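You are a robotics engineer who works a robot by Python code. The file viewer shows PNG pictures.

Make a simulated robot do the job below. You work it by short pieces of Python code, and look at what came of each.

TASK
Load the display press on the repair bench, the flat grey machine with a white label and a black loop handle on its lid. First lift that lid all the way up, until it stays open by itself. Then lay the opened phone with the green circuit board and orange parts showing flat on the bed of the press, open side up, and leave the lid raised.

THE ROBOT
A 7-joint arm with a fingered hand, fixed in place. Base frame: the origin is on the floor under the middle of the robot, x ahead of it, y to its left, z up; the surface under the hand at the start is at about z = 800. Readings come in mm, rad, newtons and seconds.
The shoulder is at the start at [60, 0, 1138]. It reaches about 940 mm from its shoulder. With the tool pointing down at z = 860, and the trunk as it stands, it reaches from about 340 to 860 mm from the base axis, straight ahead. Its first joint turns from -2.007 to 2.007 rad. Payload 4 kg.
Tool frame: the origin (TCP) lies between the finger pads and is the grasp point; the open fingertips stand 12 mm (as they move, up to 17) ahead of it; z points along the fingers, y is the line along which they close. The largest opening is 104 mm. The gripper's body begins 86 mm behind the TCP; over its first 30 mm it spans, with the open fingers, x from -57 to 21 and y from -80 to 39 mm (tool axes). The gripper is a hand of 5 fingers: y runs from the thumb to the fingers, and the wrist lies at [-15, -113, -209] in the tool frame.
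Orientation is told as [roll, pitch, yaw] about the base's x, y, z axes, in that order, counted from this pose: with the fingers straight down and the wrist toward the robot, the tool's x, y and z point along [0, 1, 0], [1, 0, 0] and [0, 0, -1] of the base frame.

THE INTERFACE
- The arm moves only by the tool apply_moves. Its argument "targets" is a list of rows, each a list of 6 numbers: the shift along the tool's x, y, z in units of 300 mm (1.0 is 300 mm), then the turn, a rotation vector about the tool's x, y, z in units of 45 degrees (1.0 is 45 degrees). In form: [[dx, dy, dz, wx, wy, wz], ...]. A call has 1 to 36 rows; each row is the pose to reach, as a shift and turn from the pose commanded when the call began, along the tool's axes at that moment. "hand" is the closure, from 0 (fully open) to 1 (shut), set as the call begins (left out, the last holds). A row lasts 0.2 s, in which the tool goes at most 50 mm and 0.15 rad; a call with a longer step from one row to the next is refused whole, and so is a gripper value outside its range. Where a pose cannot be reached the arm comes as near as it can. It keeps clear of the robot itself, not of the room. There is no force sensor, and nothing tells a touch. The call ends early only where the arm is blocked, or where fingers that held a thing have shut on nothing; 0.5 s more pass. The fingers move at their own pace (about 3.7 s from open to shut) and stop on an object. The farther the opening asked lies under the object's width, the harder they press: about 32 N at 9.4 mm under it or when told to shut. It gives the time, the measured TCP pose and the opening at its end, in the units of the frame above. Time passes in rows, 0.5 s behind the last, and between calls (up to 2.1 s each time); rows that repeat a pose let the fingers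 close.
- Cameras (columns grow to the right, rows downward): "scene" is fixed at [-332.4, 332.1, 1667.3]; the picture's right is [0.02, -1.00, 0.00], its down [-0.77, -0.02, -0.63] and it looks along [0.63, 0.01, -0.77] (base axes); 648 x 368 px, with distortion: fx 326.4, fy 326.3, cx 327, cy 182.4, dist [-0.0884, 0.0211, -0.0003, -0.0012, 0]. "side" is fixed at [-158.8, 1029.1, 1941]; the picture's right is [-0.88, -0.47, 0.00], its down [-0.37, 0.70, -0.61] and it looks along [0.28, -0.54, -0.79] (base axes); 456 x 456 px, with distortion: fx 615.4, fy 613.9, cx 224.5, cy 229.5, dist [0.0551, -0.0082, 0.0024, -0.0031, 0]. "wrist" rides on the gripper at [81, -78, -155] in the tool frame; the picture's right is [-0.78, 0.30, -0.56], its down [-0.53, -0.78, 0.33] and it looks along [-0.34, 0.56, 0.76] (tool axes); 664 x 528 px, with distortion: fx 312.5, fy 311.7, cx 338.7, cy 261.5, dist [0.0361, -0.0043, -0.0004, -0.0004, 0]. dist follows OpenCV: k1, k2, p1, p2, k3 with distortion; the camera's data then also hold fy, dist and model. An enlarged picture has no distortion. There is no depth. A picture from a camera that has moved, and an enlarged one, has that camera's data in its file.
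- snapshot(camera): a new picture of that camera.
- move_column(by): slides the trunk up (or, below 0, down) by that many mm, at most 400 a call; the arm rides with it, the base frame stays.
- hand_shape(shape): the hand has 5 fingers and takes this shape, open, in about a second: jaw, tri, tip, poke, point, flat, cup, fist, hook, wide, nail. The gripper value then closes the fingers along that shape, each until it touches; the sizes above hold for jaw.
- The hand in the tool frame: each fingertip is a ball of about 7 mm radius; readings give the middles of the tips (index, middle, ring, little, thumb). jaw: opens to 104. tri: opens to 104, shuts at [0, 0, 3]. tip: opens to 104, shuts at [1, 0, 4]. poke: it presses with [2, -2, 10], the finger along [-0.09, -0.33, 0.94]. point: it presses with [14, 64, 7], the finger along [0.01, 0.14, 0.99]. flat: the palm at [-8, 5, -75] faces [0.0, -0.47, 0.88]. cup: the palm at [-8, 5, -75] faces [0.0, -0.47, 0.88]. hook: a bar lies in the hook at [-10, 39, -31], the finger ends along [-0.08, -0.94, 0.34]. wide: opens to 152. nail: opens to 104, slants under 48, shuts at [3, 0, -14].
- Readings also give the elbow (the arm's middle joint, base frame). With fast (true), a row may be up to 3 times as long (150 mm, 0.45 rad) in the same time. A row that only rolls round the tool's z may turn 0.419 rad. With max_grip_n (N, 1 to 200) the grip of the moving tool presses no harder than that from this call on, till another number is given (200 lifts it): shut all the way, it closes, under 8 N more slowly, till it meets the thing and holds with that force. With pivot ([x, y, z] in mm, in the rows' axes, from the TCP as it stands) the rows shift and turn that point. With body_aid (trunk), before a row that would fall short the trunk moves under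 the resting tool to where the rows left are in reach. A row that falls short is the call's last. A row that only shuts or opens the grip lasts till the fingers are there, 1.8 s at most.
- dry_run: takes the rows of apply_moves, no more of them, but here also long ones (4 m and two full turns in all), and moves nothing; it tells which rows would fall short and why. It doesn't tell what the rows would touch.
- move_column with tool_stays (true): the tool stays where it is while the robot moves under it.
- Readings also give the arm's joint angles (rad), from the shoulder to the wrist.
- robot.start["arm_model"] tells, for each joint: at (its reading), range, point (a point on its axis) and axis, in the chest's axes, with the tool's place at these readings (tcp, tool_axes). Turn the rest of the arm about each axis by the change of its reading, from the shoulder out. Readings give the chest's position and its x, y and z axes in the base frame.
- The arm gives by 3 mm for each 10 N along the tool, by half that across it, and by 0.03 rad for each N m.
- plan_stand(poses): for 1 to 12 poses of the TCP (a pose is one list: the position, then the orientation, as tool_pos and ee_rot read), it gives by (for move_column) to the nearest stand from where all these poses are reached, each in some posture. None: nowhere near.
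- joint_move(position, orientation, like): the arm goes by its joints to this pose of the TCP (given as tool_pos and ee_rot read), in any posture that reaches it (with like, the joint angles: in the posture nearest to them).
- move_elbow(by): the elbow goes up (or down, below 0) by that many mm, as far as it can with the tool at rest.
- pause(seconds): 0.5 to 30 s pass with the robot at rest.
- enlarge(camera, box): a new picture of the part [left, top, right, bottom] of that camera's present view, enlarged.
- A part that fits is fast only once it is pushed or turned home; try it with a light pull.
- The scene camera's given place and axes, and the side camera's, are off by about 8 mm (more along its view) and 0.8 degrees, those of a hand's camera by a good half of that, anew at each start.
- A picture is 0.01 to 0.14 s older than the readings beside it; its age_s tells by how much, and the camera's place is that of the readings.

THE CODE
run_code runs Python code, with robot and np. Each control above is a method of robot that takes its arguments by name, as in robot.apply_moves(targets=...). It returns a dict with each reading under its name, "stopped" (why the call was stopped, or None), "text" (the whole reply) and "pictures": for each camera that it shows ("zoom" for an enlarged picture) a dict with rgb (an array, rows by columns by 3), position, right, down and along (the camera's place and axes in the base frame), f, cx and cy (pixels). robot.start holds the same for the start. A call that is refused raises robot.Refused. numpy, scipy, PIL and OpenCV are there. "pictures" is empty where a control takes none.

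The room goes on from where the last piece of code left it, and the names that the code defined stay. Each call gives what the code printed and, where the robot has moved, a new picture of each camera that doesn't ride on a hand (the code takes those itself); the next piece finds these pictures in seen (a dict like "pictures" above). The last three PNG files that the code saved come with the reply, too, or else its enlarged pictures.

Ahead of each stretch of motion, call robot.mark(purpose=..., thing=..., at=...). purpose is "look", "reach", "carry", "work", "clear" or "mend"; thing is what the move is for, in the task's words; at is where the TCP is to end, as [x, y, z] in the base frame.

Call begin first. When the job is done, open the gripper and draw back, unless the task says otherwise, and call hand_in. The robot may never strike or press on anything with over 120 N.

Request:
begin()

```text
The code runs in /workdir/runs/start0.
time_s: 0.0
tool_pos: [463.6, 232.4, 1155.8]
ee_rot: [0.0, 0.003, 0.001]
gripper_width: 103.6
shape: jaw
fingertips: [[5.8, 57.9, 2.7], [-10.1, 58.7, 3.8], [-28.4, 59.4, 0.7], [-42.7, 57.2, -19.0], [0.1, -59.0, 2.0]]
joint angles: [-0.646, 0.094, -0.007, 1.831, -0.552, 0.752, 0.958]
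elbow: [88.5, 20.0, 1487.1]
trunk travel left (down, up): [-718.0, 272.0]
chest position: [1.7, 1.5, 1137.2]
chest axes: [[1.0, 0.0004, -0.0008], [-0.0004, 1.0, -0.0012], [0.0008, 0.0012, 1.0]]
at 0 s; pictures: scene, side
```

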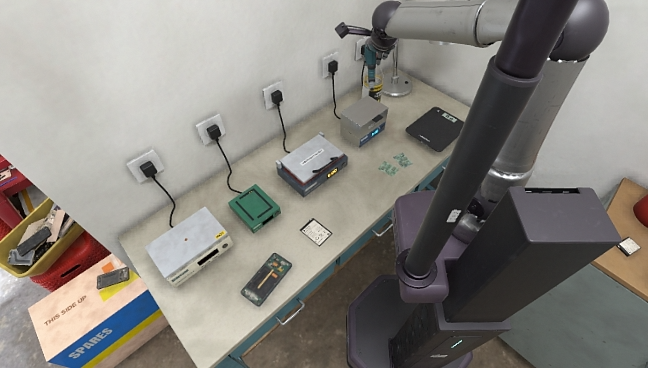

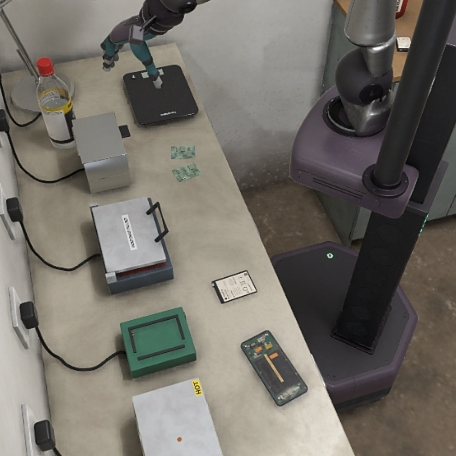

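```python
from PIL import Image
import cv2, json
print(robot.start.keys())
for k,v in robot.start.items():
    if k not in('pictures',): print(k,v)
for k,p in robot.start['pictures'].items():
    print(k,{a:b for a,b in p.items() if a!='rgb'})
z1=robot.enlarge(camera='side',box=[80,185,190,305])
z2=robot.enlarge(camera='scene',box=[265,122,360,207])
z3=robot.enlarge(camera='side',box=[225,320,320,415])
for z in (z1,z2,z3):
    print({a:(b if a!='rgb' else b.shape) for a,b in z['pictures']['zoom'].items()})
```

```text
dict_keys(['stopped', 'text', 'time_s', 'tool_pos', 'ee_rot', 'gripper_width', 'shape', 'fingertips', 'joint angles', 'elbow', 'trunk travel left (down, up)', 'chest position', 'chest axes', 'pictures', 'arm_model'])
stopped None
text time_s: 0.0
tool_pos: [463.6, 232.4, 1155.8]
ee_rot: [0.0, 0.003, 0.001]
gripper_width: 103.6
shape: jaw
fingertips: [[5.8, 57.9, 2.7], [-10.1, 58.7, 3.8], [-28.4, 59.4, 0.7], [-42.7, 57.2, -19.0], [0.1, -59.0, 2.0]]
joint angles: [-0.646, 0.094, -0.007, 1.831, -0.552, 0.752, 0.958]
elbow: [88.5, 20.0, 1487.1]
trunk travel left (down, up): [-718.0, 272.0]
chest position: [1.7, 1.5, 1137.2]
chest axes: [[1.0, 0.0004, -0.0008], [-0.0004, 1.0, -0.0012], [0.0008, 0.0012, 1.0]]
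time_s 0.0
tool_pos [463.6, 232.4, 1155.8]
ee_rot [0.0, 0.003, 0.001]
gripper_width 103.6
shape jaw
fingertips [[5.8, 57.9, 2.7], [-10.1, 58.7, 3.8], [-28.4, 59.4, 0.7], [-42.7, 57.2, -19.0], [0.1, -59.0, 2.0]]
joint angles [-0.646, 0.094, -0.007, 1.831, -0.552, 0.752, 0.958]
elbow [88.5, 20.0, 1487.1]
trunk travel left (down, up) [-718.0, 272.0]
chest position [1.7, 1.5, 1137.2]
chest axes [[1.0, 0.0004, -0.0008], [-0.0004, 1.0, -0.0012], [0.0008, 0.0012, 1.0]]
arm_model {'at': [-0.64525, 0.09425, -0.00628, 1.83102, -0.55152, 0.75154, 0.95766], 'range': [[-1.95477, 1.95477], [-0.31416, 2.70526], [-2.56563, 2.56563], [0.03491, 2.6529], [-2.86234, 2.86234], [-2.00713, 2.00713], [-3.00197, 3.00197]], 'point': [[59.2, -1.3, -99.8], [59.1, -1.4, 0.2], [66.9, 4.4, 104.7], [85.1, 18.0, 348.7], [169.5, 80.7, 309.9], [348.8, 213.8, 227.6], [390.9, 213.9, 171.8]], 'axis': [[0.0008, 0.0012, -1.0], [-0.6014, 0.799, 0.0005], [0.0744, 0.0554, 0.9957], [-0.5963, 0.8028, -0.0001], [0.7533, 0.5595, -0.3457], [-0.6533, 0.5757, -0.4917], [0.6023, 0.0017, -0.7982]], 'slides': [False, False, False, False, False, False, False], 'tcp': [462.4, 229.2, 18.5], 'tool_axes': [[-0.0008, 1.0, 0.0016], [1.0, 0.0008, 0.0006], [0.0006, 0.0016, -1.0]]}
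scene {'position': array([-332.4,  332.1, 1667.3]), 'right': array([ 0.0199, -0.9998,  0.    ]), 'down': array([-0.7727, -0.0154, -0.6345]), 'along': array([ 0.6344,  0.0126, -0.7729]), 'f': 326.4, 'cx': 327.0, 'cy': 182.4, 'fy': 326.3, 'dist': array([-0.0884,  0.0211, -0.0003, -0.0012,  0.    ]), 'model': 'radial', 'age_s': 0.046}
wrist {'position': array([ 386.4,  313.9, 1310. ]), 'right': array([ 0.2979, -0.7754,  0.5569]), 'down': array([-0.7769, -0.5359, -0.3306]), 'along': array([ 0.5547, -0.3342, -0.762 ]), 'f': 312.5, 'cx': 338.7, 'cy': 261.5, 'fy': 311.7, 'dist': array([ 0.0361, -0.0043, -0.0004, -0.0004,  0.    ]), 'model': 'radial', 'age_s': 0.029}
side {'position': array([-158.8, 1029.1, 1941. ]), 'right': array([-0.8847, -0.4662,  0.    ]), 'down': array([-0.3702,  0.7025, -0.6078]), 'along': array([ 0.2833, -0.5377, -0.7941]), 'f': 615.4, 'cx': 224.5, 'cy': 229.5, 'fy': 613.9, 'dist': array([ 0.0551, -0.0082,  0.0024, -0.0031,  0.    ]), 'model': 'radial', 'age_s': 0.041}
{'position': array([-158.8, 1029.1, 1941. ]), 'right': array([-0.8847, -0.4662,  0.    ]), 'down': array([-0.3702,  0.7025, -0.6078]), 'along': array([ 0.2833, -0.5377, -0.7941]), 'f': 2335.3, 'cx': 566.0, 'cy': 169.2, 'age_s': 0.041, 'rgb': (456, 456, 3)}
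{'position': array([-332.4,  332.1, 1667.3]), 'right': array([ 0.0199, -0.9998,  0.    ]), 'down': array([-0.7727, -0.0154, -0.6345]), 'along': array([ 0.6344,  0.0126, -0.7729]), 'f': 1421.5, 'cx': 387.3, 'cy': 264.6, 'age_s': 0.046, 'rgb': (372, 648, 3)}
{'position': array([-158.8, 1029.1, 1941. ]), 'right': array([-0.8847, -0.4662,  0.    ]), 'down': array([-0.3702,  0.7025, -0.6078]), 'along': array([ 0.2833, -0.5377, -0.7941]), 'f': 2959.6, 'cx': -2.8, 'cy': -433.8, 'age_s': 0.041, 'rgb': (456, 456, 3)}
at 0 s; pictures: 002_zoom.png, 003_zoom.png, 004_zoom.png
```

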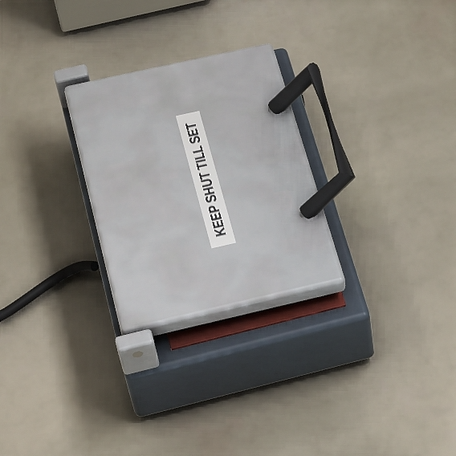

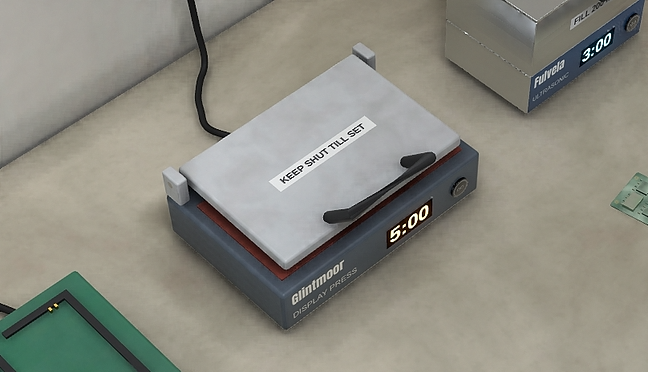

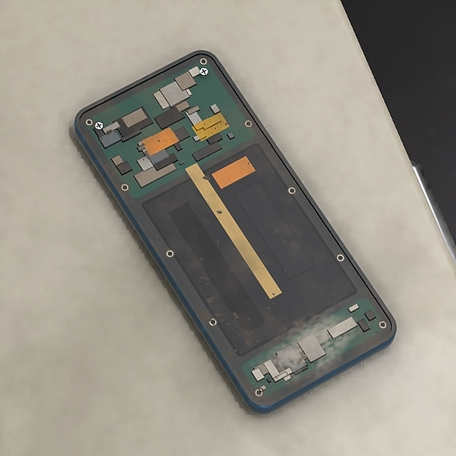

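```python
Z={'side_press':z1['pictures']['zoom'],'scene_press':z2['pictures']['zoom'],'side_phone':z3['pictures']['zoom']}
w=robot.snapshot(camera='wrist'); W0=w['pictures']['wrist']
Image.fromarray(W0['rgb']).save('w0.png')
Z['scene_phone']=robot.enlarge(camera='scene',box=[220,245,328,310])['pictures']['zoom']
Image.fromarray(Z['scene_phone']['rgb']).save('a.png')
Image.fromarray(robot.start['pictures']['scene']['rgb']).resize((1296,736),Image.LANCZOS).save('b.png')
```

```text
at 0 s; pictures: w0.png, a.png, b.png
```

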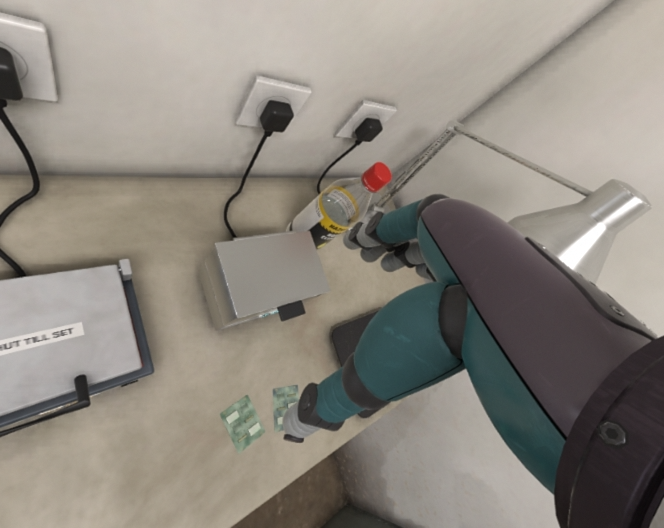

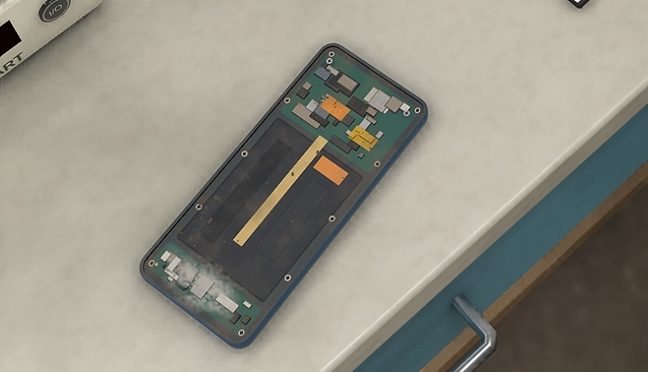

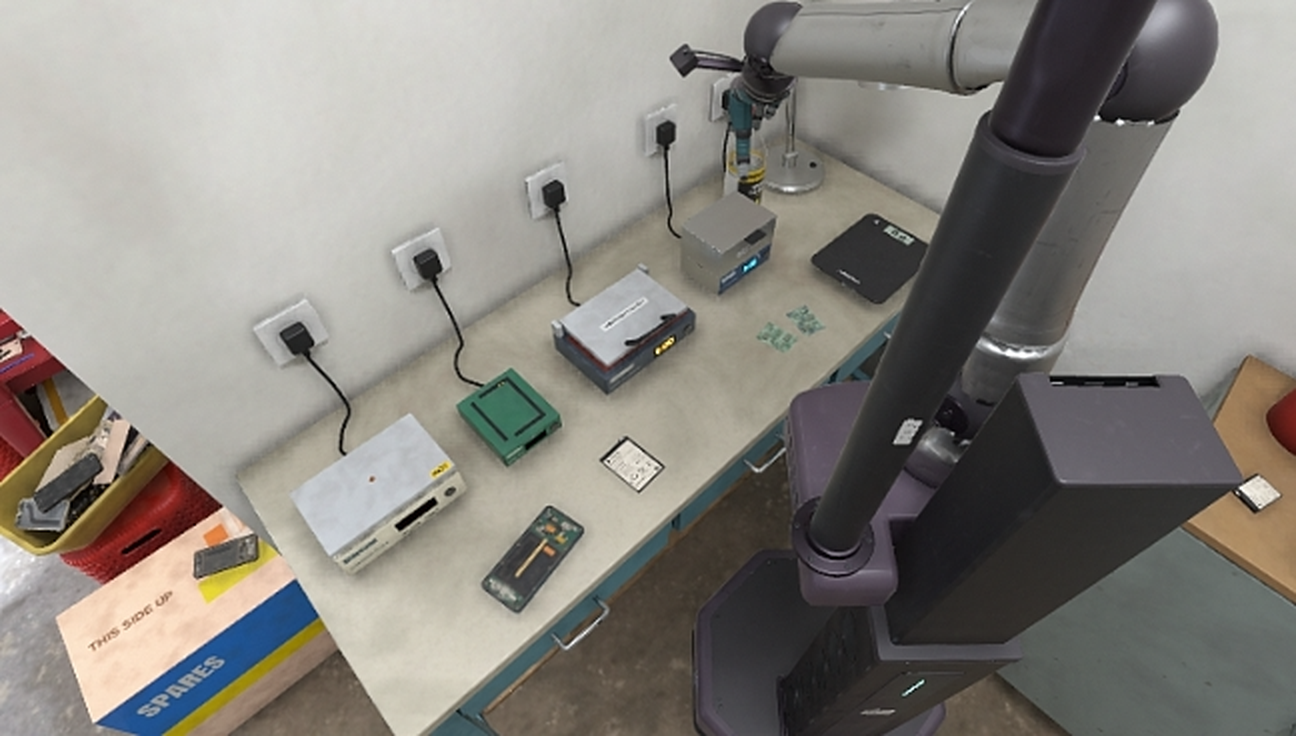

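```python
Z['scene_other']=robot.enlarge(camera='scene',box=[65,250,173,311])['pictures']['zoom']
Z['side_handle']=robot.enlarge(camera='side',box=[120,185,196,261])['pictures']['zoom']
Z['wrist_press']=robot.enlarge(camera='wrist',box=[0,245,240,445])['pictures']['zoom']
Image.fromarray(Z['scene_other']['rgb']).save('a.png')
Image.fromarray(Z['side_handle']['rgb']).resize((912,912),Image.LANCZOS).save('b.png')
Image.fromarray(Z['wrist_press']['rgb']).save('c.png')
```

```text
at 0 s; pictures: a.png, b.png, c.png
```

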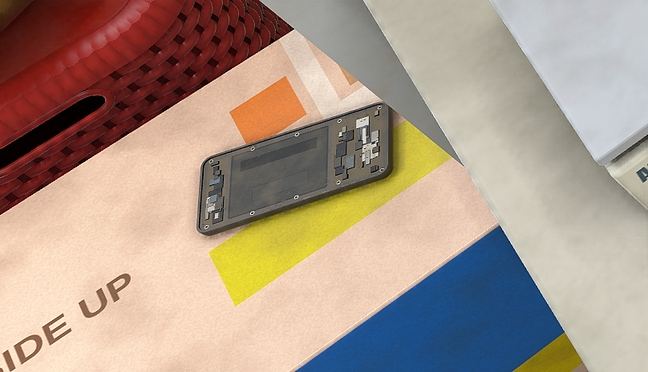

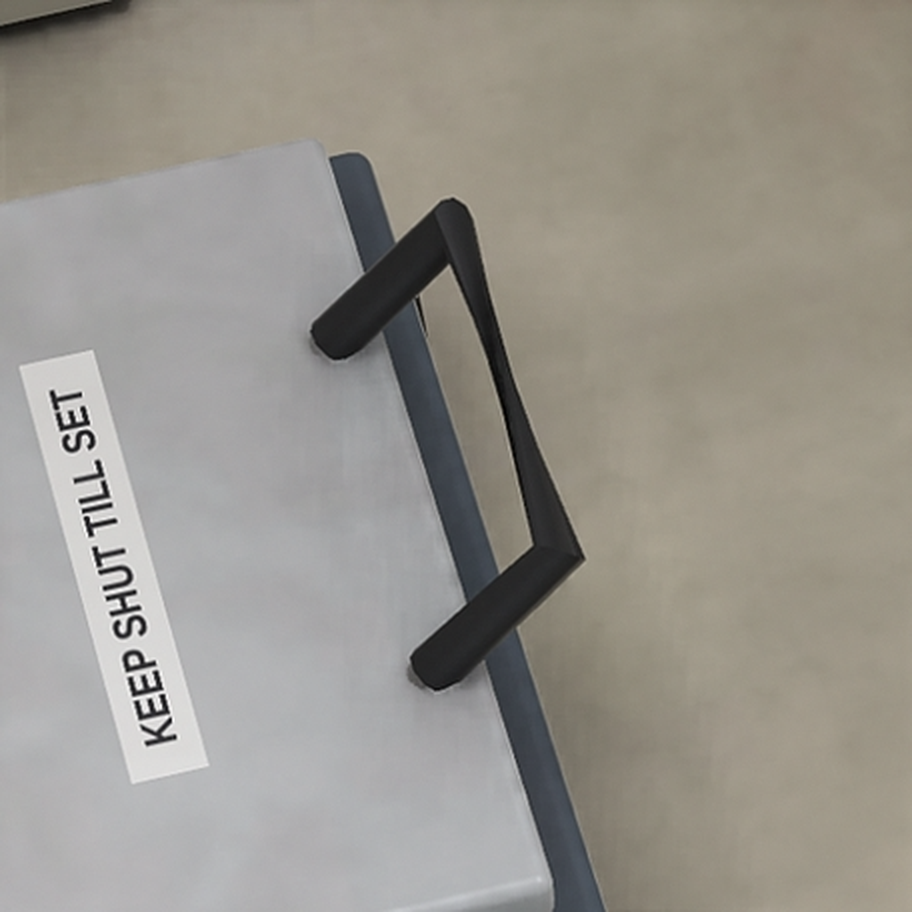

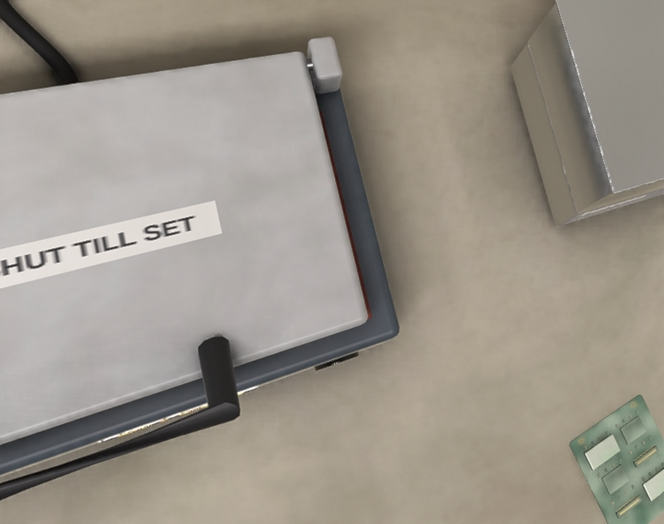

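```python
def ray(p,u,v):
    if 'dist' in p and p.get('dist') is not None:
        K=np.array([[p['f'],0,p['cx']],[0,p.get('fy',p['f']),p['cy']],[0,0,1]])
        x,y=cv2.undistortPoints(np.array([[[u,v]]],float),K,np.array(p['dist']))[0,0]
    else:
        x=(u-p['cx'])/p['f'];y=(v-p['cy'])/p['f']
    d=x*np.array(p['right'])+y*np.array(p['down'])+np.array(p['along'])
    return np.array(p['position'],float),d/np.linalg.norm(d)
def tri(obs):
    A=np.zeros((3,3));b=np.zeros(3);rs=[ray(*o) for o in obs]
    for o,d in rs:
        M=np.eye(3)-np.outer(d,d);A+=M;b+=M@o
    X=np.linalg.solve(A,b)
    return X,[round(float(np.linalg.norm(np.cross(X-o,d))),1) for o,d in rs]
def onz(p,u,v,z):
    o,d=ray(p,u,v);return o+d*(z-o[2])/d[2]
def show(p,name,s=2,box=None,grid=0):
    im=Image.fromarray(p['rgb'])
    if box: im=im.crop(box)
    im=im.resize((im.width*s,im.height*s),Image.BICUBIC)
    im.save(name)
np.set_printoptions(precision=1,suppress=True)
show(Z['side_press'],'a.png',2)
show(Z['scene_press'],'b.png',2)
show(Z['wrist_press'],'c.png',2)
```

```text
at 0 s; pictures: a.png, b.png, c.png
```

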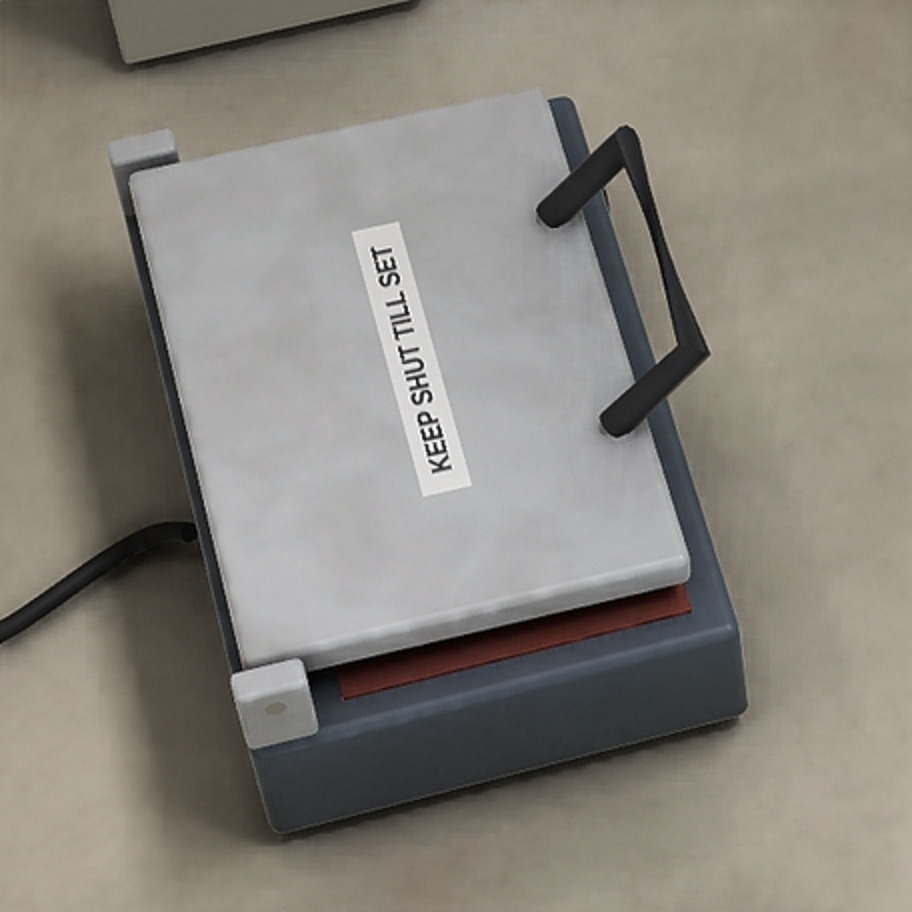

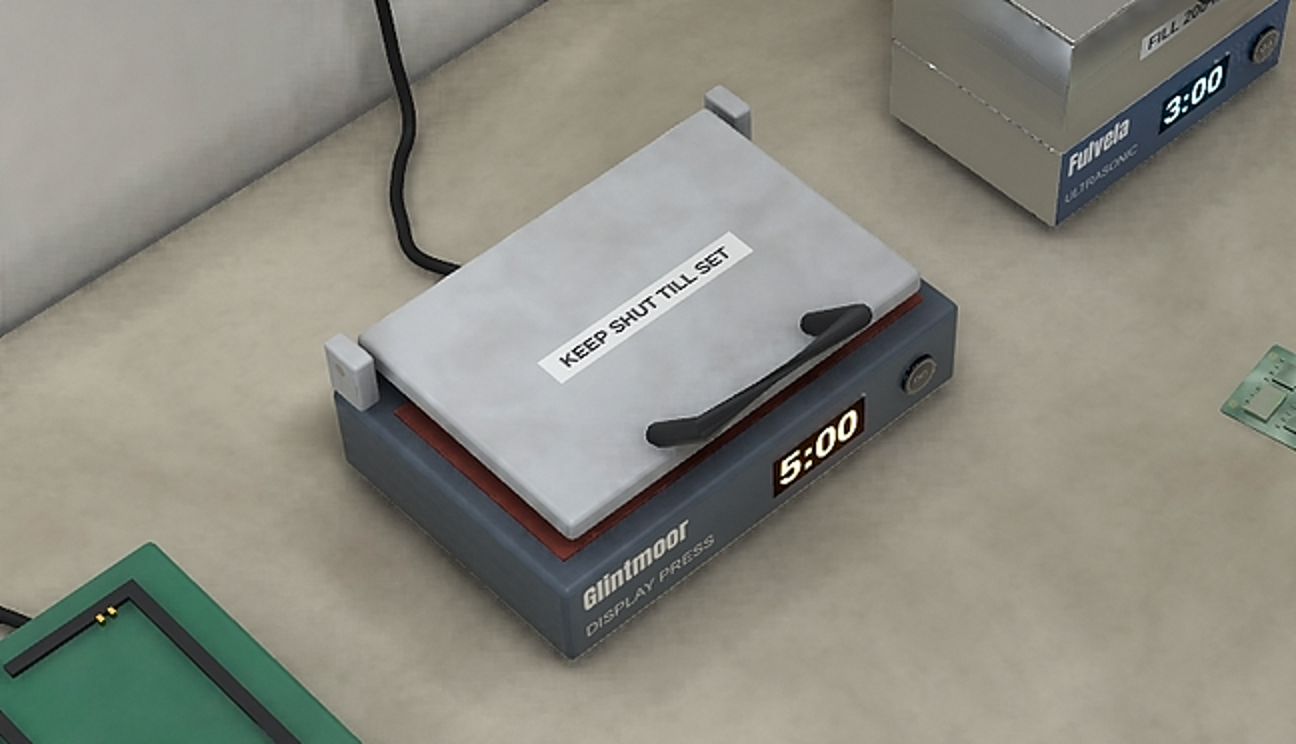

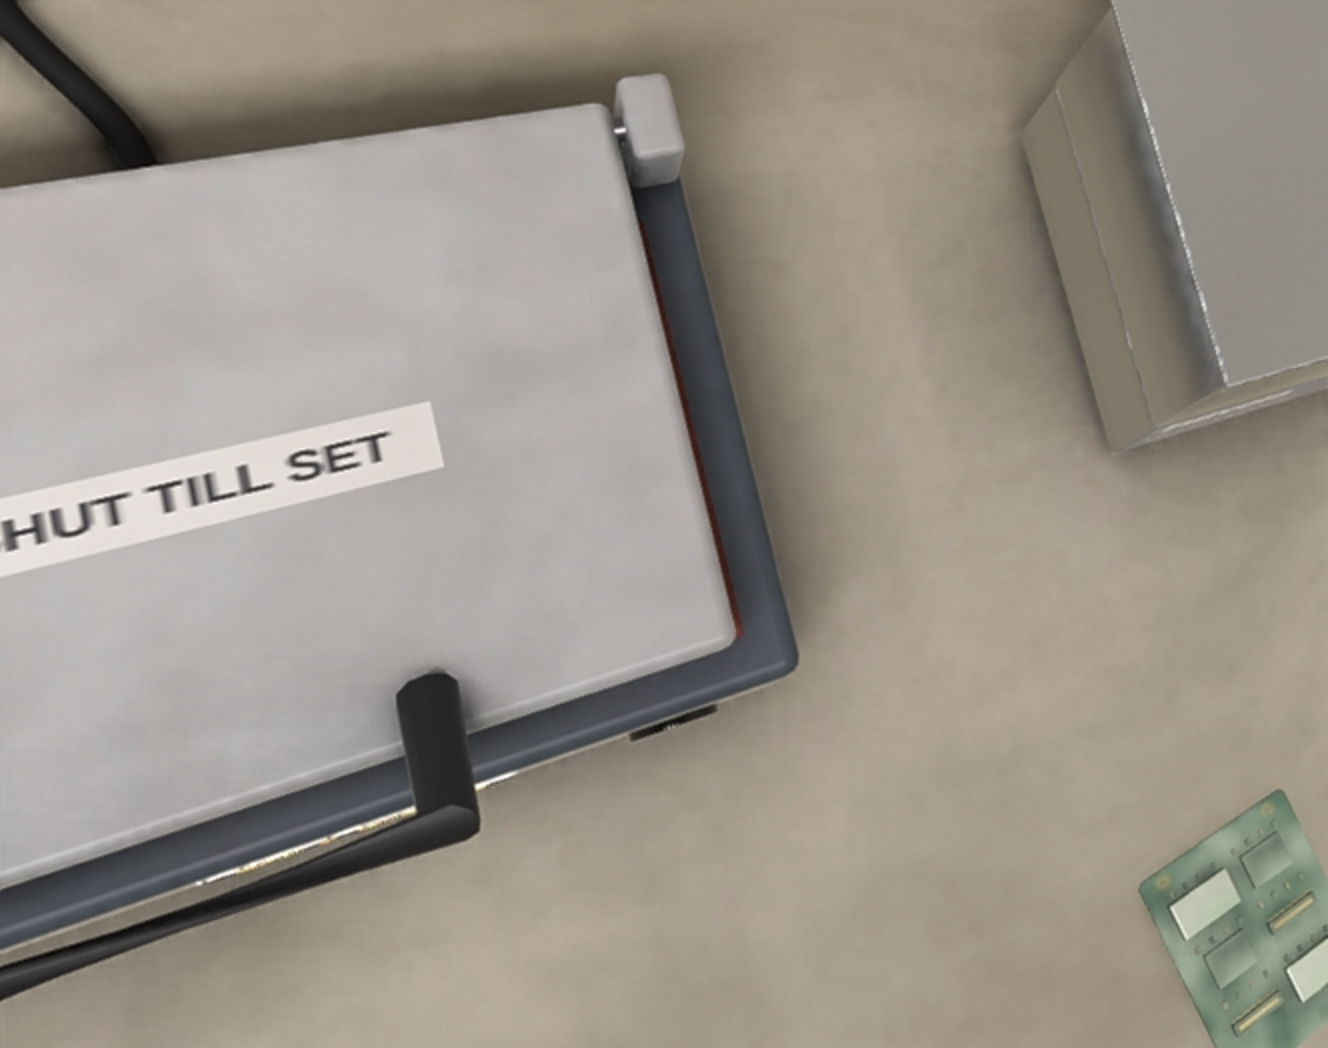

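```python
def h(u,v,s=2): return ((u+.5)/s-.5,(v+.5)/s-.5)
sp,cp,wp=Z['side_press'],Z['scene_press'],Z['wrist_press']
sph,cph=Z['side_phone'],Z['scene_phone']
F={
'lab_BR':[('side',sp,*h(352,231)),('scene',cp,*h(730,232)),('wrist',wp,*h(431,401))],
'lab_FR':[('side',sp,*h(398,222)),('scene',cp,*h(753,250)),('wrist',wp,*h(444,466))],
'lab_BL':[('side',sp,*h(424,496)),('scene',cp,*h(537,363))],
'lab_FL':[('side',sp,*h(472,486)),('scene',cp,*h(560,384))],
'h_R':[('side',sp,*h(625,142)),('scene',cp,*h(860,316)),('wrist',wp,*h(452,820))],
'h_L':[('side',sp,*h(693,349)),('scene',cp,*h(700,430))],
'hf_R':[('side',sp,*h(550,215)),('scene',cp,*h(812,322)),('wrist',wp,*h(427,690))],
'hf_L':[('side',sp,*h(613,424)),('scene',cp,*h(658,433))],
'lid_FL':[('side',sp,*h(688,556)),('scene',cp,*h(571,522))],
'lid_FR':[('side',sp,*h(541,88)),('scene',cp,*h(921,272)),('wrist',wp,*h(735,640))],
'lid_BR':[('side',sp,*h(129,174)),('scene',cp,*h(704,109)),('wrist',wp,*h(606,102))],
'pin_L':[('side',sp,*h(276,709)),('scene',cp,*h(341,376))],
'bed_FL':[('side',sp,*h(691,611)),('scene',cp,*h(564,560))],
'bed_BL':[('side',sp,*h(344,699)),('scene',cp,*h(394,412))],
'base_FL_top':[('side',sp,*h(738,626)),('scene',cp,*h(566,588))],
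'base_FL_bot':[('side',sp,*h(747,711)),('scene',cp,*h(570,660))],
'base_FR_top':[('side',sp,*h(571,96)),('scene',cp,*h(958,304)),('wrist',wp,*h(799,665))],
'ph_TL':[('side',sph,89,122),('scene',cph,331,54)],
'ph_TR':[('side',sph,203,61),('scene',cph,418,110)],
'ph_BL':[('side',sph,259,392),('scene',cph,151,263)],
'ph_BR':[('side',sph,382,324),('scene',cph,241,332)],
'ph_m1':[('side',sph,170,254),('scene',cph,244,154)],
'ph_m2':[('side',sph,291.5,190),('scene',cph,332,218.5)],
}
for k,o in F.items():
    print(k,*tri([x[1:] for x in o]), tri([x[1:] for x in o[:2]])[0] if len(o)>2 else '')
```

```text
lab_BR [444.7 374.1 885.6] [10.7, 13.4, 3.2] [452.2 370.5 877.4]
lab_FR [435.  364.9 885.5] [10.9, 13.4, 3.1] [442.2 361.4 877.6]
lab_BL [382.1 440.8 876.4] [11.8, 11.8] 
lab_FL [372.1 431.5 876. ] [11.7, 11.7] 
h_R [380.6 323.9 907.8] [10.2, 12.6, 3.0] [386.7 320.1 900.5]
h_L [329.8 376.8 900.7] [10.7, 10.7] 
hf_R [398.1 341.9 884.9] [11.0, 13.4, 3.0] [404.3 338.1 877.4]
hf_L [348.8 394.  875.5] [11.9, 11.9] 
lid_FL [306.6 423.2 874.7] [11.7, 11.7] 
lid_FR [427.1 300.2 882.7] [10.8, 13.3, 3.0] [433.6 296.4 875.6]
lid_BR [514.5 386.4 885.2] [10.5, 13.4, 3.4] [522.6 383.1 877.5]
pin_L [383.2 515.6 866.9] [11.4, 11.4] 
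bed_FL [305.4 427.  853.7] [12.1, 12.1] 
bed_BL [376.2 496.7 853.2] [12.5, 12.5] 
base_FL_top [291.1 425.5 854.8] [12.6, 12.6] 
base_FL_bot [291.1 426.3 811.7] [12.4, 12.4] 
base_FR_top [429.  285.1 862.9] [11.2, 13.7, 2.9] [434.7 281.4 856.4]
ph_TL [ 86.  497.2 807.3] [13.2, 13.2] 
ph_TR [ 55.6 448.9 807.6] [13.2, 13.2] 
ph_BL [-25.9 571.4 805.1] [14.0, 14.0] 
ph_BR [-58.1 522.5 805.7] [13.9, 13.9] 
ph_m1 [ 30.6 534.7 805.6] [13.6, 13.6] 
ph_m2 [ -2.2 486.  806.8] [13.5, 13.5]
at 0 s; pictures: none, as the robot has not moved
```

```python
def en(c,b): return robot.enlarge(camera=c,box=b)['pictures']['zoom']
Z['side_hand']=en('side',[90,15,180,105])
Z['scene_hand']=en('scene',[320,40,428,101])
Z['wrist_hand']=en('wrist',[230,190,530,460])
show(Z['side_hand'],'a.png');show(Z['scene_hand'],'b.png');show(Z['wrist_hand'],'c.png')
```

```text
at 0 s; pictures: a.png, b.png, c.png
```

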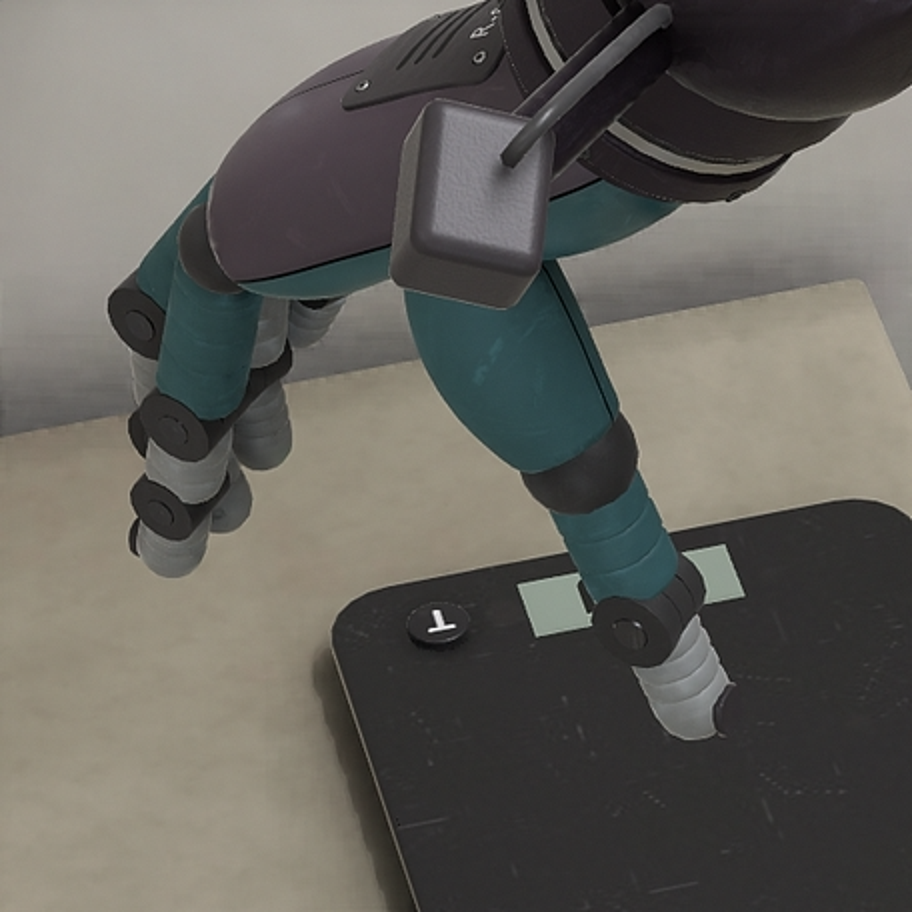

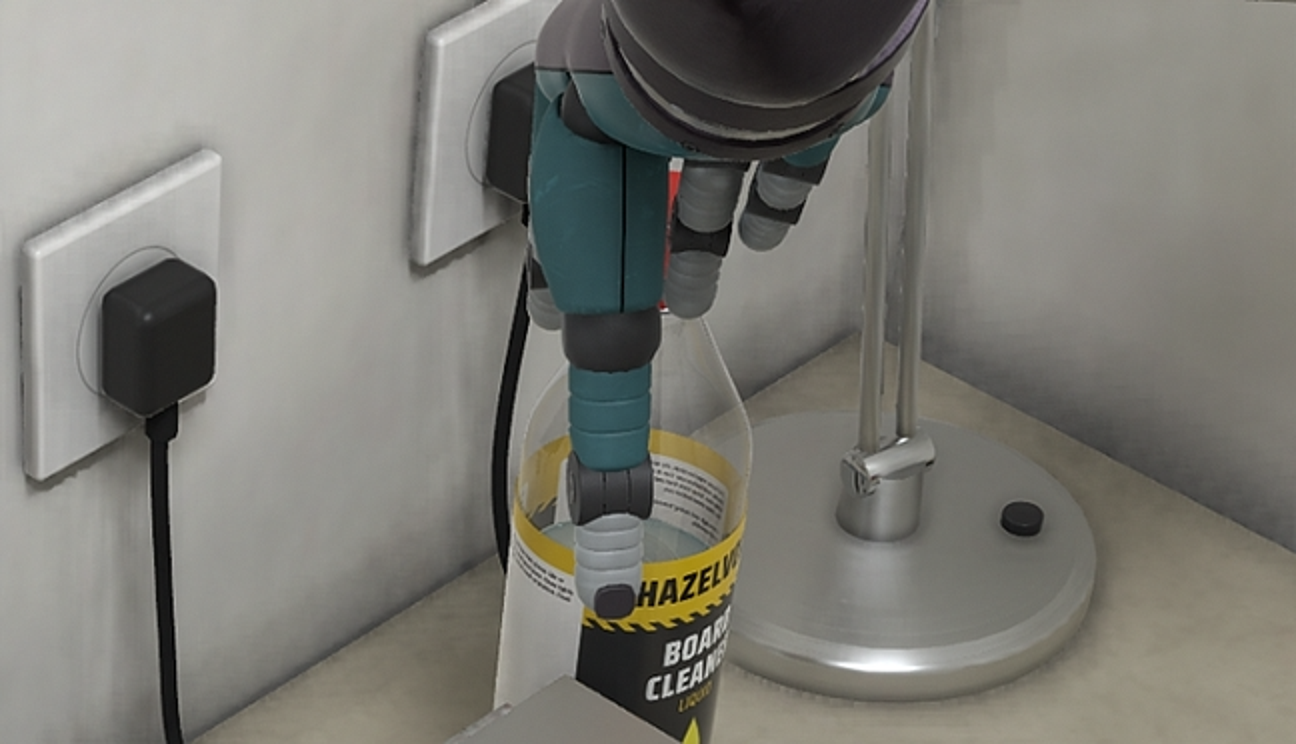

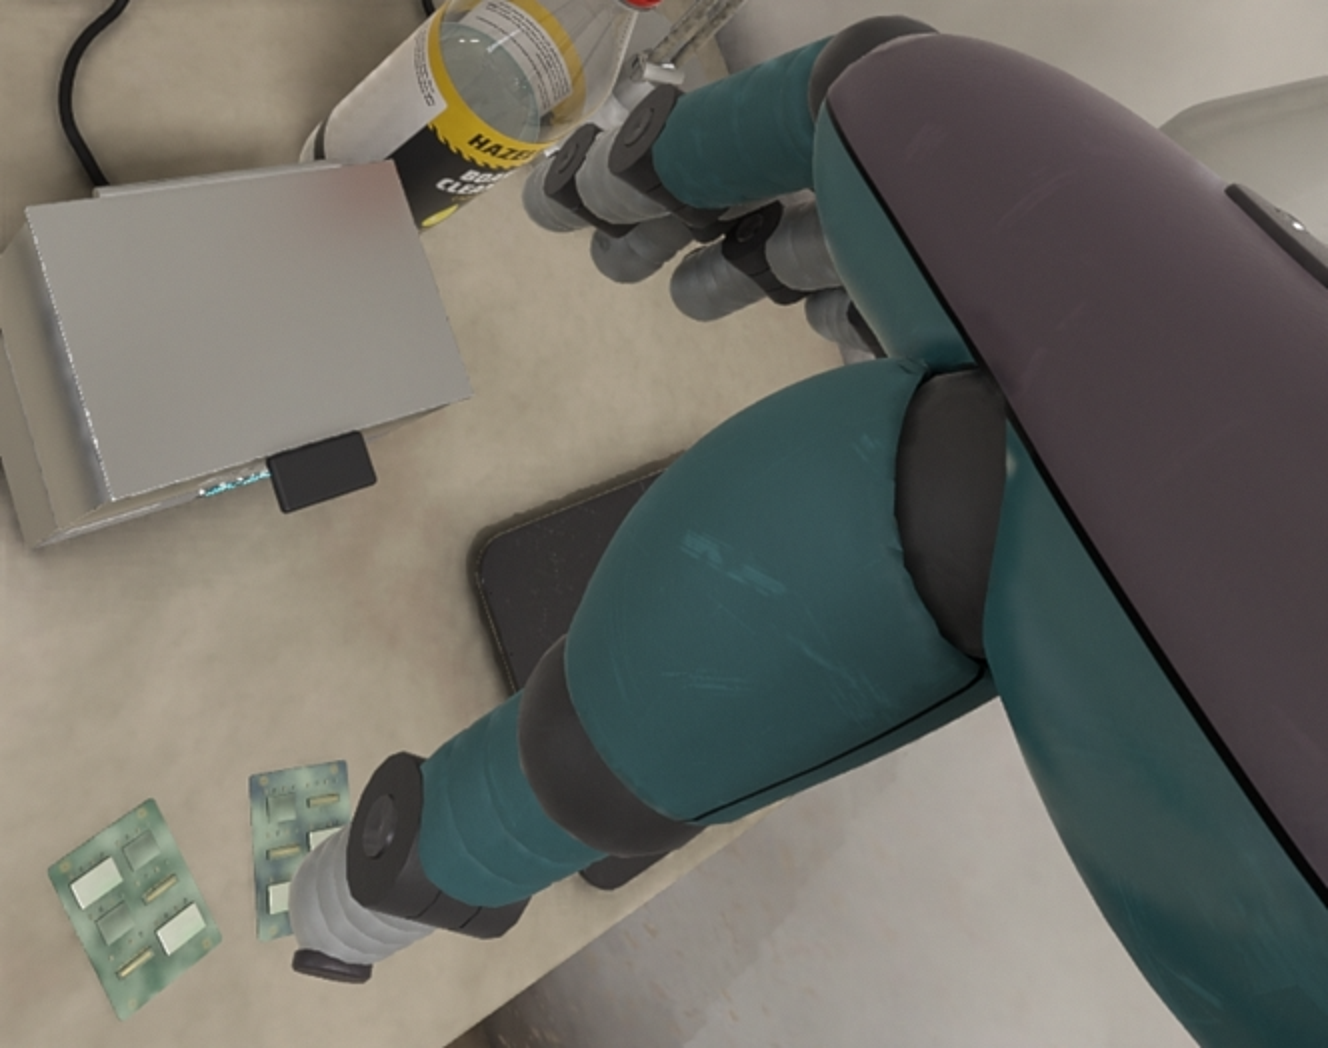

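```python
Z['side_u']=en('side',[65,80,210,225])
Z['scene_u']=en('scene',[320,90,440,182])
Z['wrist_u']=en('wrist',[170,220,370,460])
show(Z['side_u'],'a.png');show(Z['scene_u'],'b.png');show(Z['wrist_u'],'c.png')
```

```text
at 0 s; pictures: a.png, b.png, c.png
```

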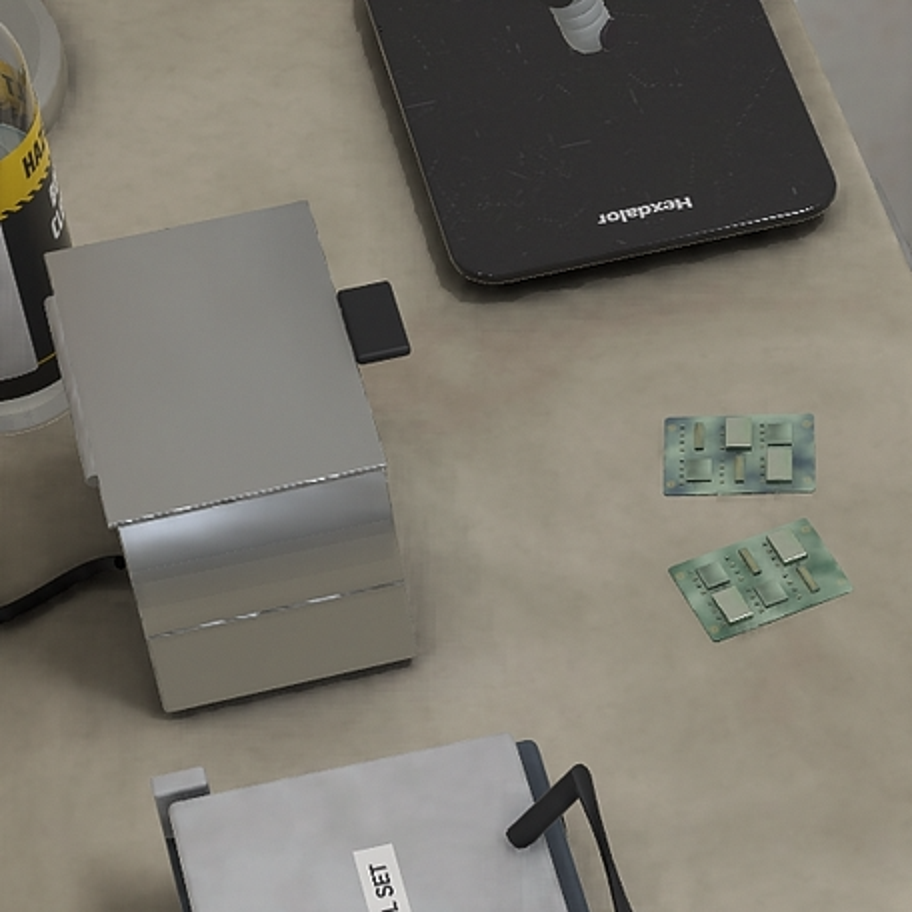

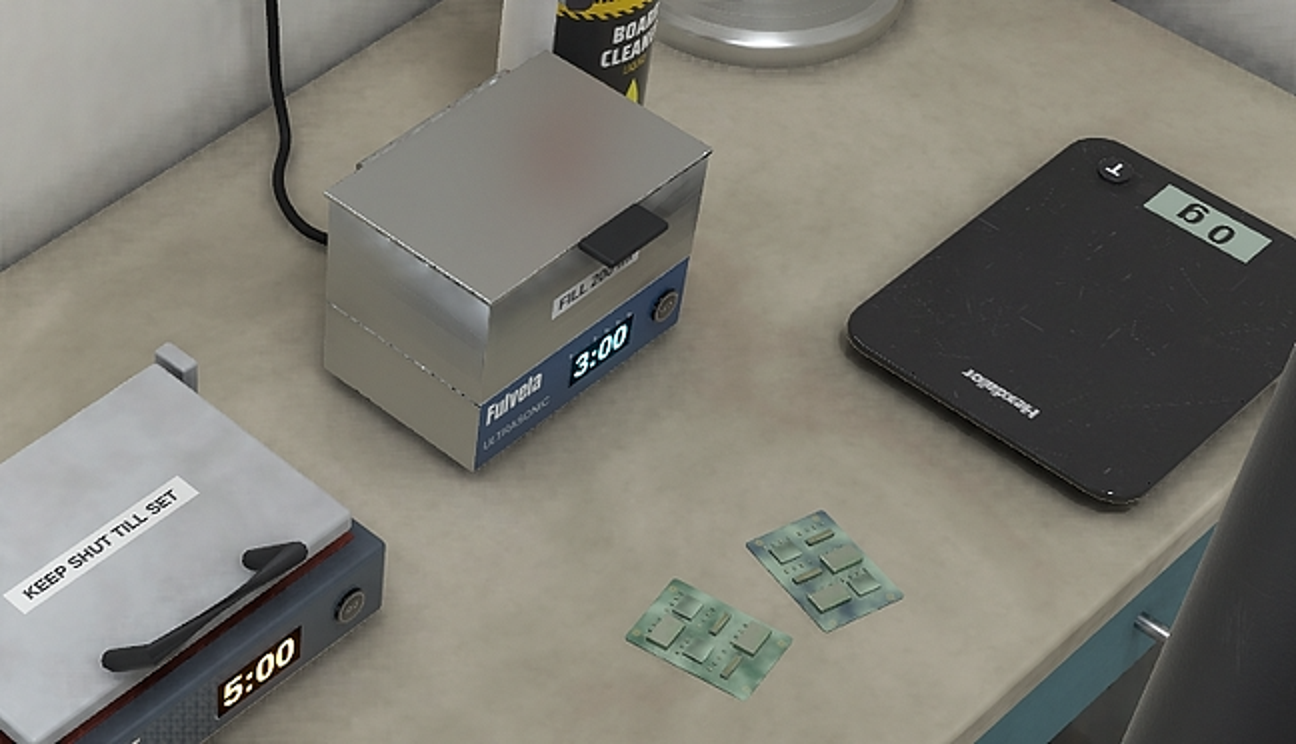

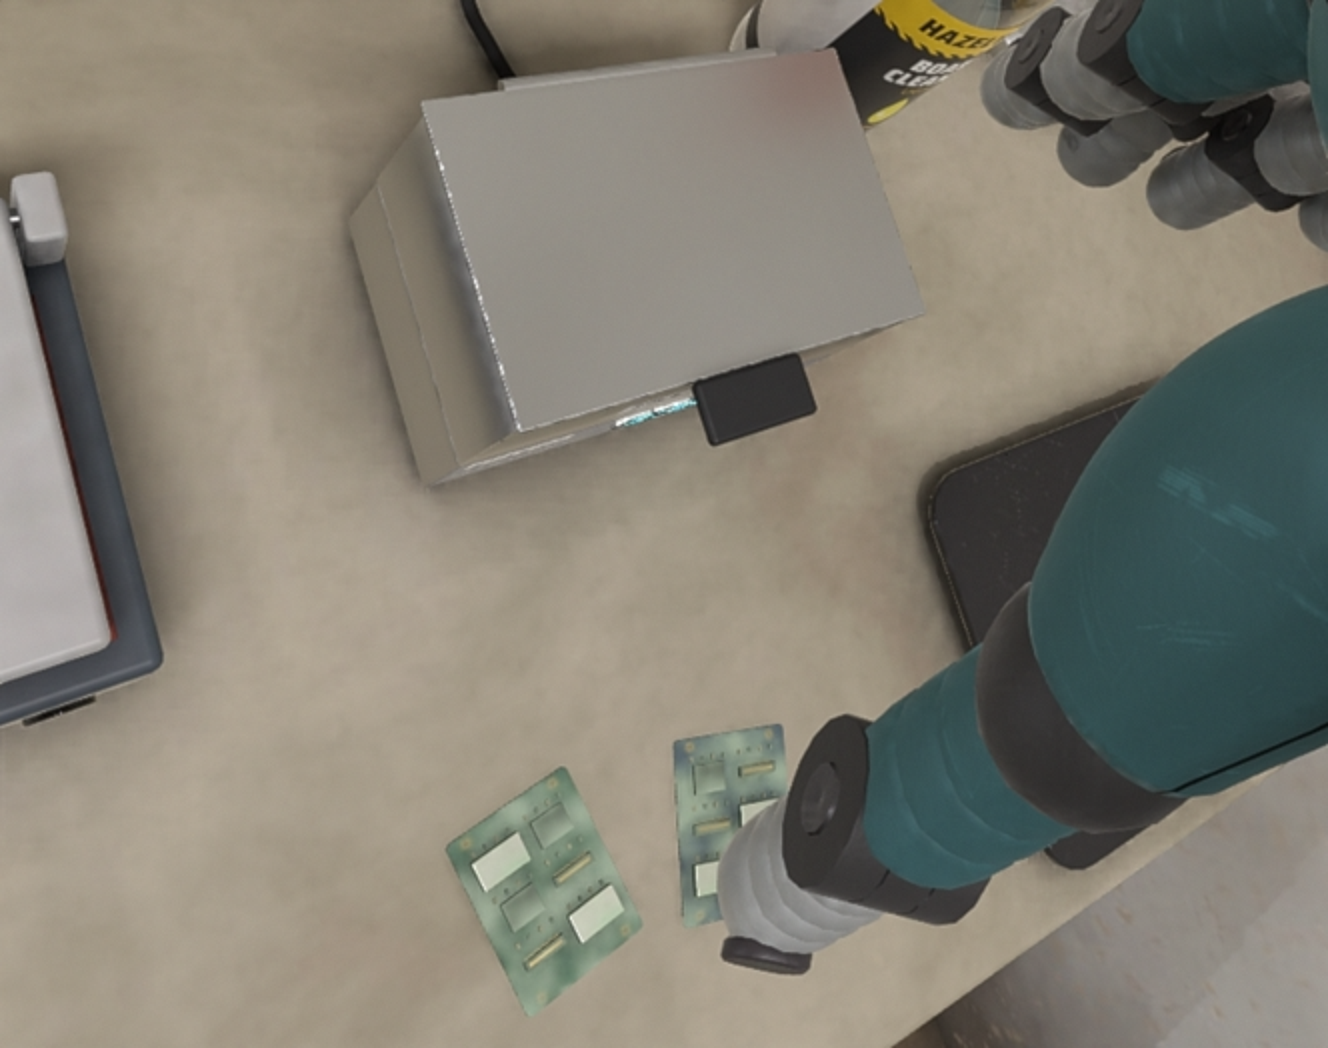

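```python
from scipy.spatial.transform import Rotation as Rot
from scipy.optimize import least_squares
R0=np.array([[0,1,0],[1,0,0],[0,0,-1]],float).T
def Rof(rpy): return Rot.from_euler('xyz',rpy).as_matrix()@R0
def rpyof(R): return Rot.from_matrix(R@R0.T).as_euler('xyz')
su,cu,wu=Z['side_u'],Z['scene_u'],Z['wrist_u']
sh,ch,wh=Z['side_hand'],Z['scene_hand'],Z['wrist_hand']
F.update({
'u_BL':[('side',su,*h(108,526)),('scene',cu,*h(324,194)),('wrist',wu,*h(423,102))],
'u_FL':[('side',su,*h(386,465)),('scene',cu,*h(490,304)),('wrist',wu,*h(521,430))],
'u_FR':[('side',su,*h(307,200)),('scene',cu,*h(712,150)),('wrist',wu,*h(924,313))],
'u_BR':[('side',su,*h(45,253)),('scene',cu,*h(549,52)),('wrist',wu,*h(835,48))],
'b1_a':[('side',su,*h(667,568)),('scene',cu,*h(674,576)),('wrist',wu,*h(564,765))],
'b1_b':[('side',su,*h(714,644)),('scene',cu,*h(624,638)),('wrist',wu,*h(444,847))],
'b1_c':[('side',su,*h(855,589)),('scene',cu,*h(748,701)),('wrist',wu,*h(531,1018))],
'b1_d':[('side',su,*h(806,516)),('scene',cu,*h(796,637)),('wrist',wu,*h(645,924))],
'b2_a':[('side',su,*h(664,417)),('scene',cu,*h(823,509)),('wrist',wu,*h(781,723))],
'b2_b':[('side',su,*h(663,496)),('scene',cu,*h(745,542)),('wrist',wu,*h(673,740))],
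'b2_c':[('side',su,*h(817,493)),('scene',cu,*h(826,633)),('wrist',wu,*h(683,928))],
'b2_d':[('side',su,*h(815,412)),('scene',cu,*h(905,597))],
'sc_T':[('side',sh,*h(439,622)),('scene',cu,*h(1115,168))],
'sc_1':[('side',sh,*h(517,583)),('scene',cu,*h(1169,184))],
'sc_2':[('side',sh,*h(746,596)),('scene',cu,*h(1248,264))],
'index':[('side',sh,*h(173,545)),('wrist',wh,*h(558,196)),('scene',ch,*h(552,305))],
'middle':[('side',sh,*h(221,502)),('wrist',wh,*h(625,249))],
'ring':[('side',sh,*h(261,440)),('wrist',wh,*h(704,287)),('scene',ch,*h(689,293))],
'little':[('scene',ch,*h(762,228))],
'thumb':[('side',sh,*h(690,706)),('wrist',wh,*h(337,915)),('scene',ch,*h(608,585))],
})
p0=np.array(robot.start['tool_pos']);Rs=Rof(robot.start['ee_rot'])
known={n:(p0+Rs@np.array(t),1.5) for n,t in zip(['index','middle','ring','little','thumb'],robot.start['fingertips'])}
CAL={c:np.zeros(6) for c in('side','scene','wrist')}
def corr(c,p,cal=None):
    q=(cal or CAL)[c]
    M=np.array([p['right'],p['down'],p['along']]).T
    U,_,Vt=np.linalg.svd(M);M=U@Vt
    M2=M@Rot.from_rotvec(q[3:]).as_matrix()
    o=dict(p);o['position']=np.array(p['position'])+M@q[:3];o['right'],o['down'],o['along']=M2.T
    return o
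def proj(p,X):
    X=np.atleast_2d(X)-p['position'];z=X@p['along'];x=X@p['right']/z;y=X@p['down']/z
    if p.get('dist') is not None:
        k1,k2,p1,p2,k3=p['dist'];r=x*x+y*y;s=1+k1*r+k2*r*r+k3*r**3
        x,y=x*s+2*p1*x*y+p2*(r+2*x*x),y*s+p1*(r+2*y*y)+2*p2*x*y
    return np.stack([p['f']*x+p['cx'],p.get('fy',p['f'])*y+p['cy']],-1)
levels=[['lab_BR','lab_FR','lab_BL','lab_FL'],['u_BL','u_FL','u_FR','u_BR'],['b1_a','b1_b','b1_c','b1_d','b2_a','b2_b','b2_c','b2_d'],['ph_TL','ph_TR','ph_BL','ph_BR','ph_m1','ph_m2'],['lid_FL','lid_FR','lid_BR']]
def BA():
    global CAL,P
    names=list(F)
    X0=np.array([known[n][0] if n in known else tri([(corr(o[0],o[1]),o[2],o[3]) for o in F[n]])[0] for n in names])
    def res(x):
        cal={c:x[6*i:6*i+6] for i,c in enumerate(('side','scene','wrist'))}
        X=dict(zip(names,x[18:].reshape(-1,3)));r=[];cache={}
        for n in names:
            for c,p,u,v in F[n]:
                if id(p) not in cache: cache[id(p)]=corr(c,p,cal)
                q=cache[id(p)];d=np.linalg.norm(X[n]-q['position'])
                s=0.4 if n.startswith(('lab','u_','b1','b2','ph','sc')) else 1.2
                r+=list((proj(q,X[n])[0]-[u,v])*d/q['f']/s)
            if n in known: r+=list((X[n]-known[n][0])/known[n][1])
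        for c,k in(('side',1),('scene',1),('wrist',.55)):
            r+=list(cal[c][:3]/np.array([5,5,8])/k)+list(cal[c][3:]/np.radians(.5)/k)
        for L in levels:
            zs=np.array([X[n][2] for n in L]);r+=list((zs-zs.mean())/.4)
        return np.array(r)
    s=least_squares(res,np.r_[np.concatenate([CAL[c] for c in('side','scene','wrist')]),X0.ravel()],x_scale='jac',loss='soft_l1',f_scale=2)
    CAL={c:s.x[6*i:6*i+6] for i,c in enumerate(('side','scene','wrist'))}
    P=dict(zip(names,s.x[18:].reshape(-1,3)))
    print('rms',np.sqrt(np.mean(s.fun**2)),'max',abs(s.fun).max())
    for c in CAL: print(c,CAL[c][:3],np.degrees(CAL[c][3:]).round(2).tolist())
BA()
for n in P: print(n,P[n], P[n]-known[n][0] if n in known else '')
```

```text
rms 0.463470939495075 max 1.818003630999844
side [-2.2 -4.6  8.6] [0.07, 0.09, 0.13]
scene [  0.4   0.9 -12.6] [-0.84, -0.43, 0.16]
wrist [0.8 1.5 0.5] [-0.01, 0.35, -0.15]
lab_BR [443.7 373.  878.2] 
lab_FR [433.9 363.6 878.1] 
lab_BL [373.4 443.2 878.3] 
lab_FL [363.3 434.  878.1] 
h_R [379.2 322.3 900.4] 
h_L [322.2 379.  901.4] 
hf_R [396.9 340.4 877.1] 
hf_L [340.7 396.3 876.7] 
lid_FL [298.6 425.5 876.2] 
lid_FR [425.8 298.3 876.1] 
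lid_BR [514.5 385.3 876.3] 
pin_L [373.1 518.1 871. ] 
bed_FL [297.  429.4 855.8] 
bed_BL [366.4 499.2 856.8] 
base_FL_top [282.9 427.8 856.7] 
base_FL_bot [282.3 428.8 814. ] 
base_FR_top [428.5 282.6 853.8] 
ph_TL [ 77.6 499.6 811.5] 
ph_TR [ 47.5 451.3 811.4] 
ph_BL [-34.2 573.6 811.6] 
ph_BR [-66.1 524.8 811.5] 
ph_m1 [ 22.1 537.1 811.4] 
ph_m2 [-10.2 488.4 811.4] 
u_BL [584.7 310.6 916.6] 
u_FL [512.2 238.5 916.7] 
u_FR [617.6 132.6 916.9] 
u_BR [691.  203.5 916.5] 
b1_a [453.4 149.9 806.8] 
b1_b [416.9 175.4 806.3] 
b1_c [382.1 124.4 806.1] 
b1_d [418.6  99.3 806.4] 
b2_a [497.2  77.7 806.6] 
b2_b [475.3 116.  806.5] 
b2_c [421.7  85.5 806.2] 
b2_d [443.6  47.2 806.6] 
sc_T [718.3 -93.2 827.6] 
sc_1 [ 709.8 -119.6  825.1] 
sc_2 [ 652.4 -147.3  822.3] 
index [ 521.9  238.7 1152.9] [0.4 0.4 0. ]
middle [ 522.3  221.9 1152.1] [-0.  -0.4  0.3]
ring [ 523.5  204.6 1155.1] [0.5 0.6 0.1]
little [ 520.7  189.6 1174.4] [-0.2 -0.2 -0.2]
thumb [ 404.   232.9 1153.6] [-0.6  0.5 -0.4]
at 0 s; pictures: none, as the robot has not moved
```

```python
Z['scene_plug']=en('scene',[235,75,343,165])
Z['side_plug']=en('side',[0,185,125,310])
Z['wrist_plug']=en('wrist',[0,0,330,290])
show(Z['side_plug'],'a.png');show(Z['scene_plug'],'b.png');show(Z['wrist_plug'],'c.png')
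```

```text
at 0 s; pictures: a.png, b.png, c.png
```

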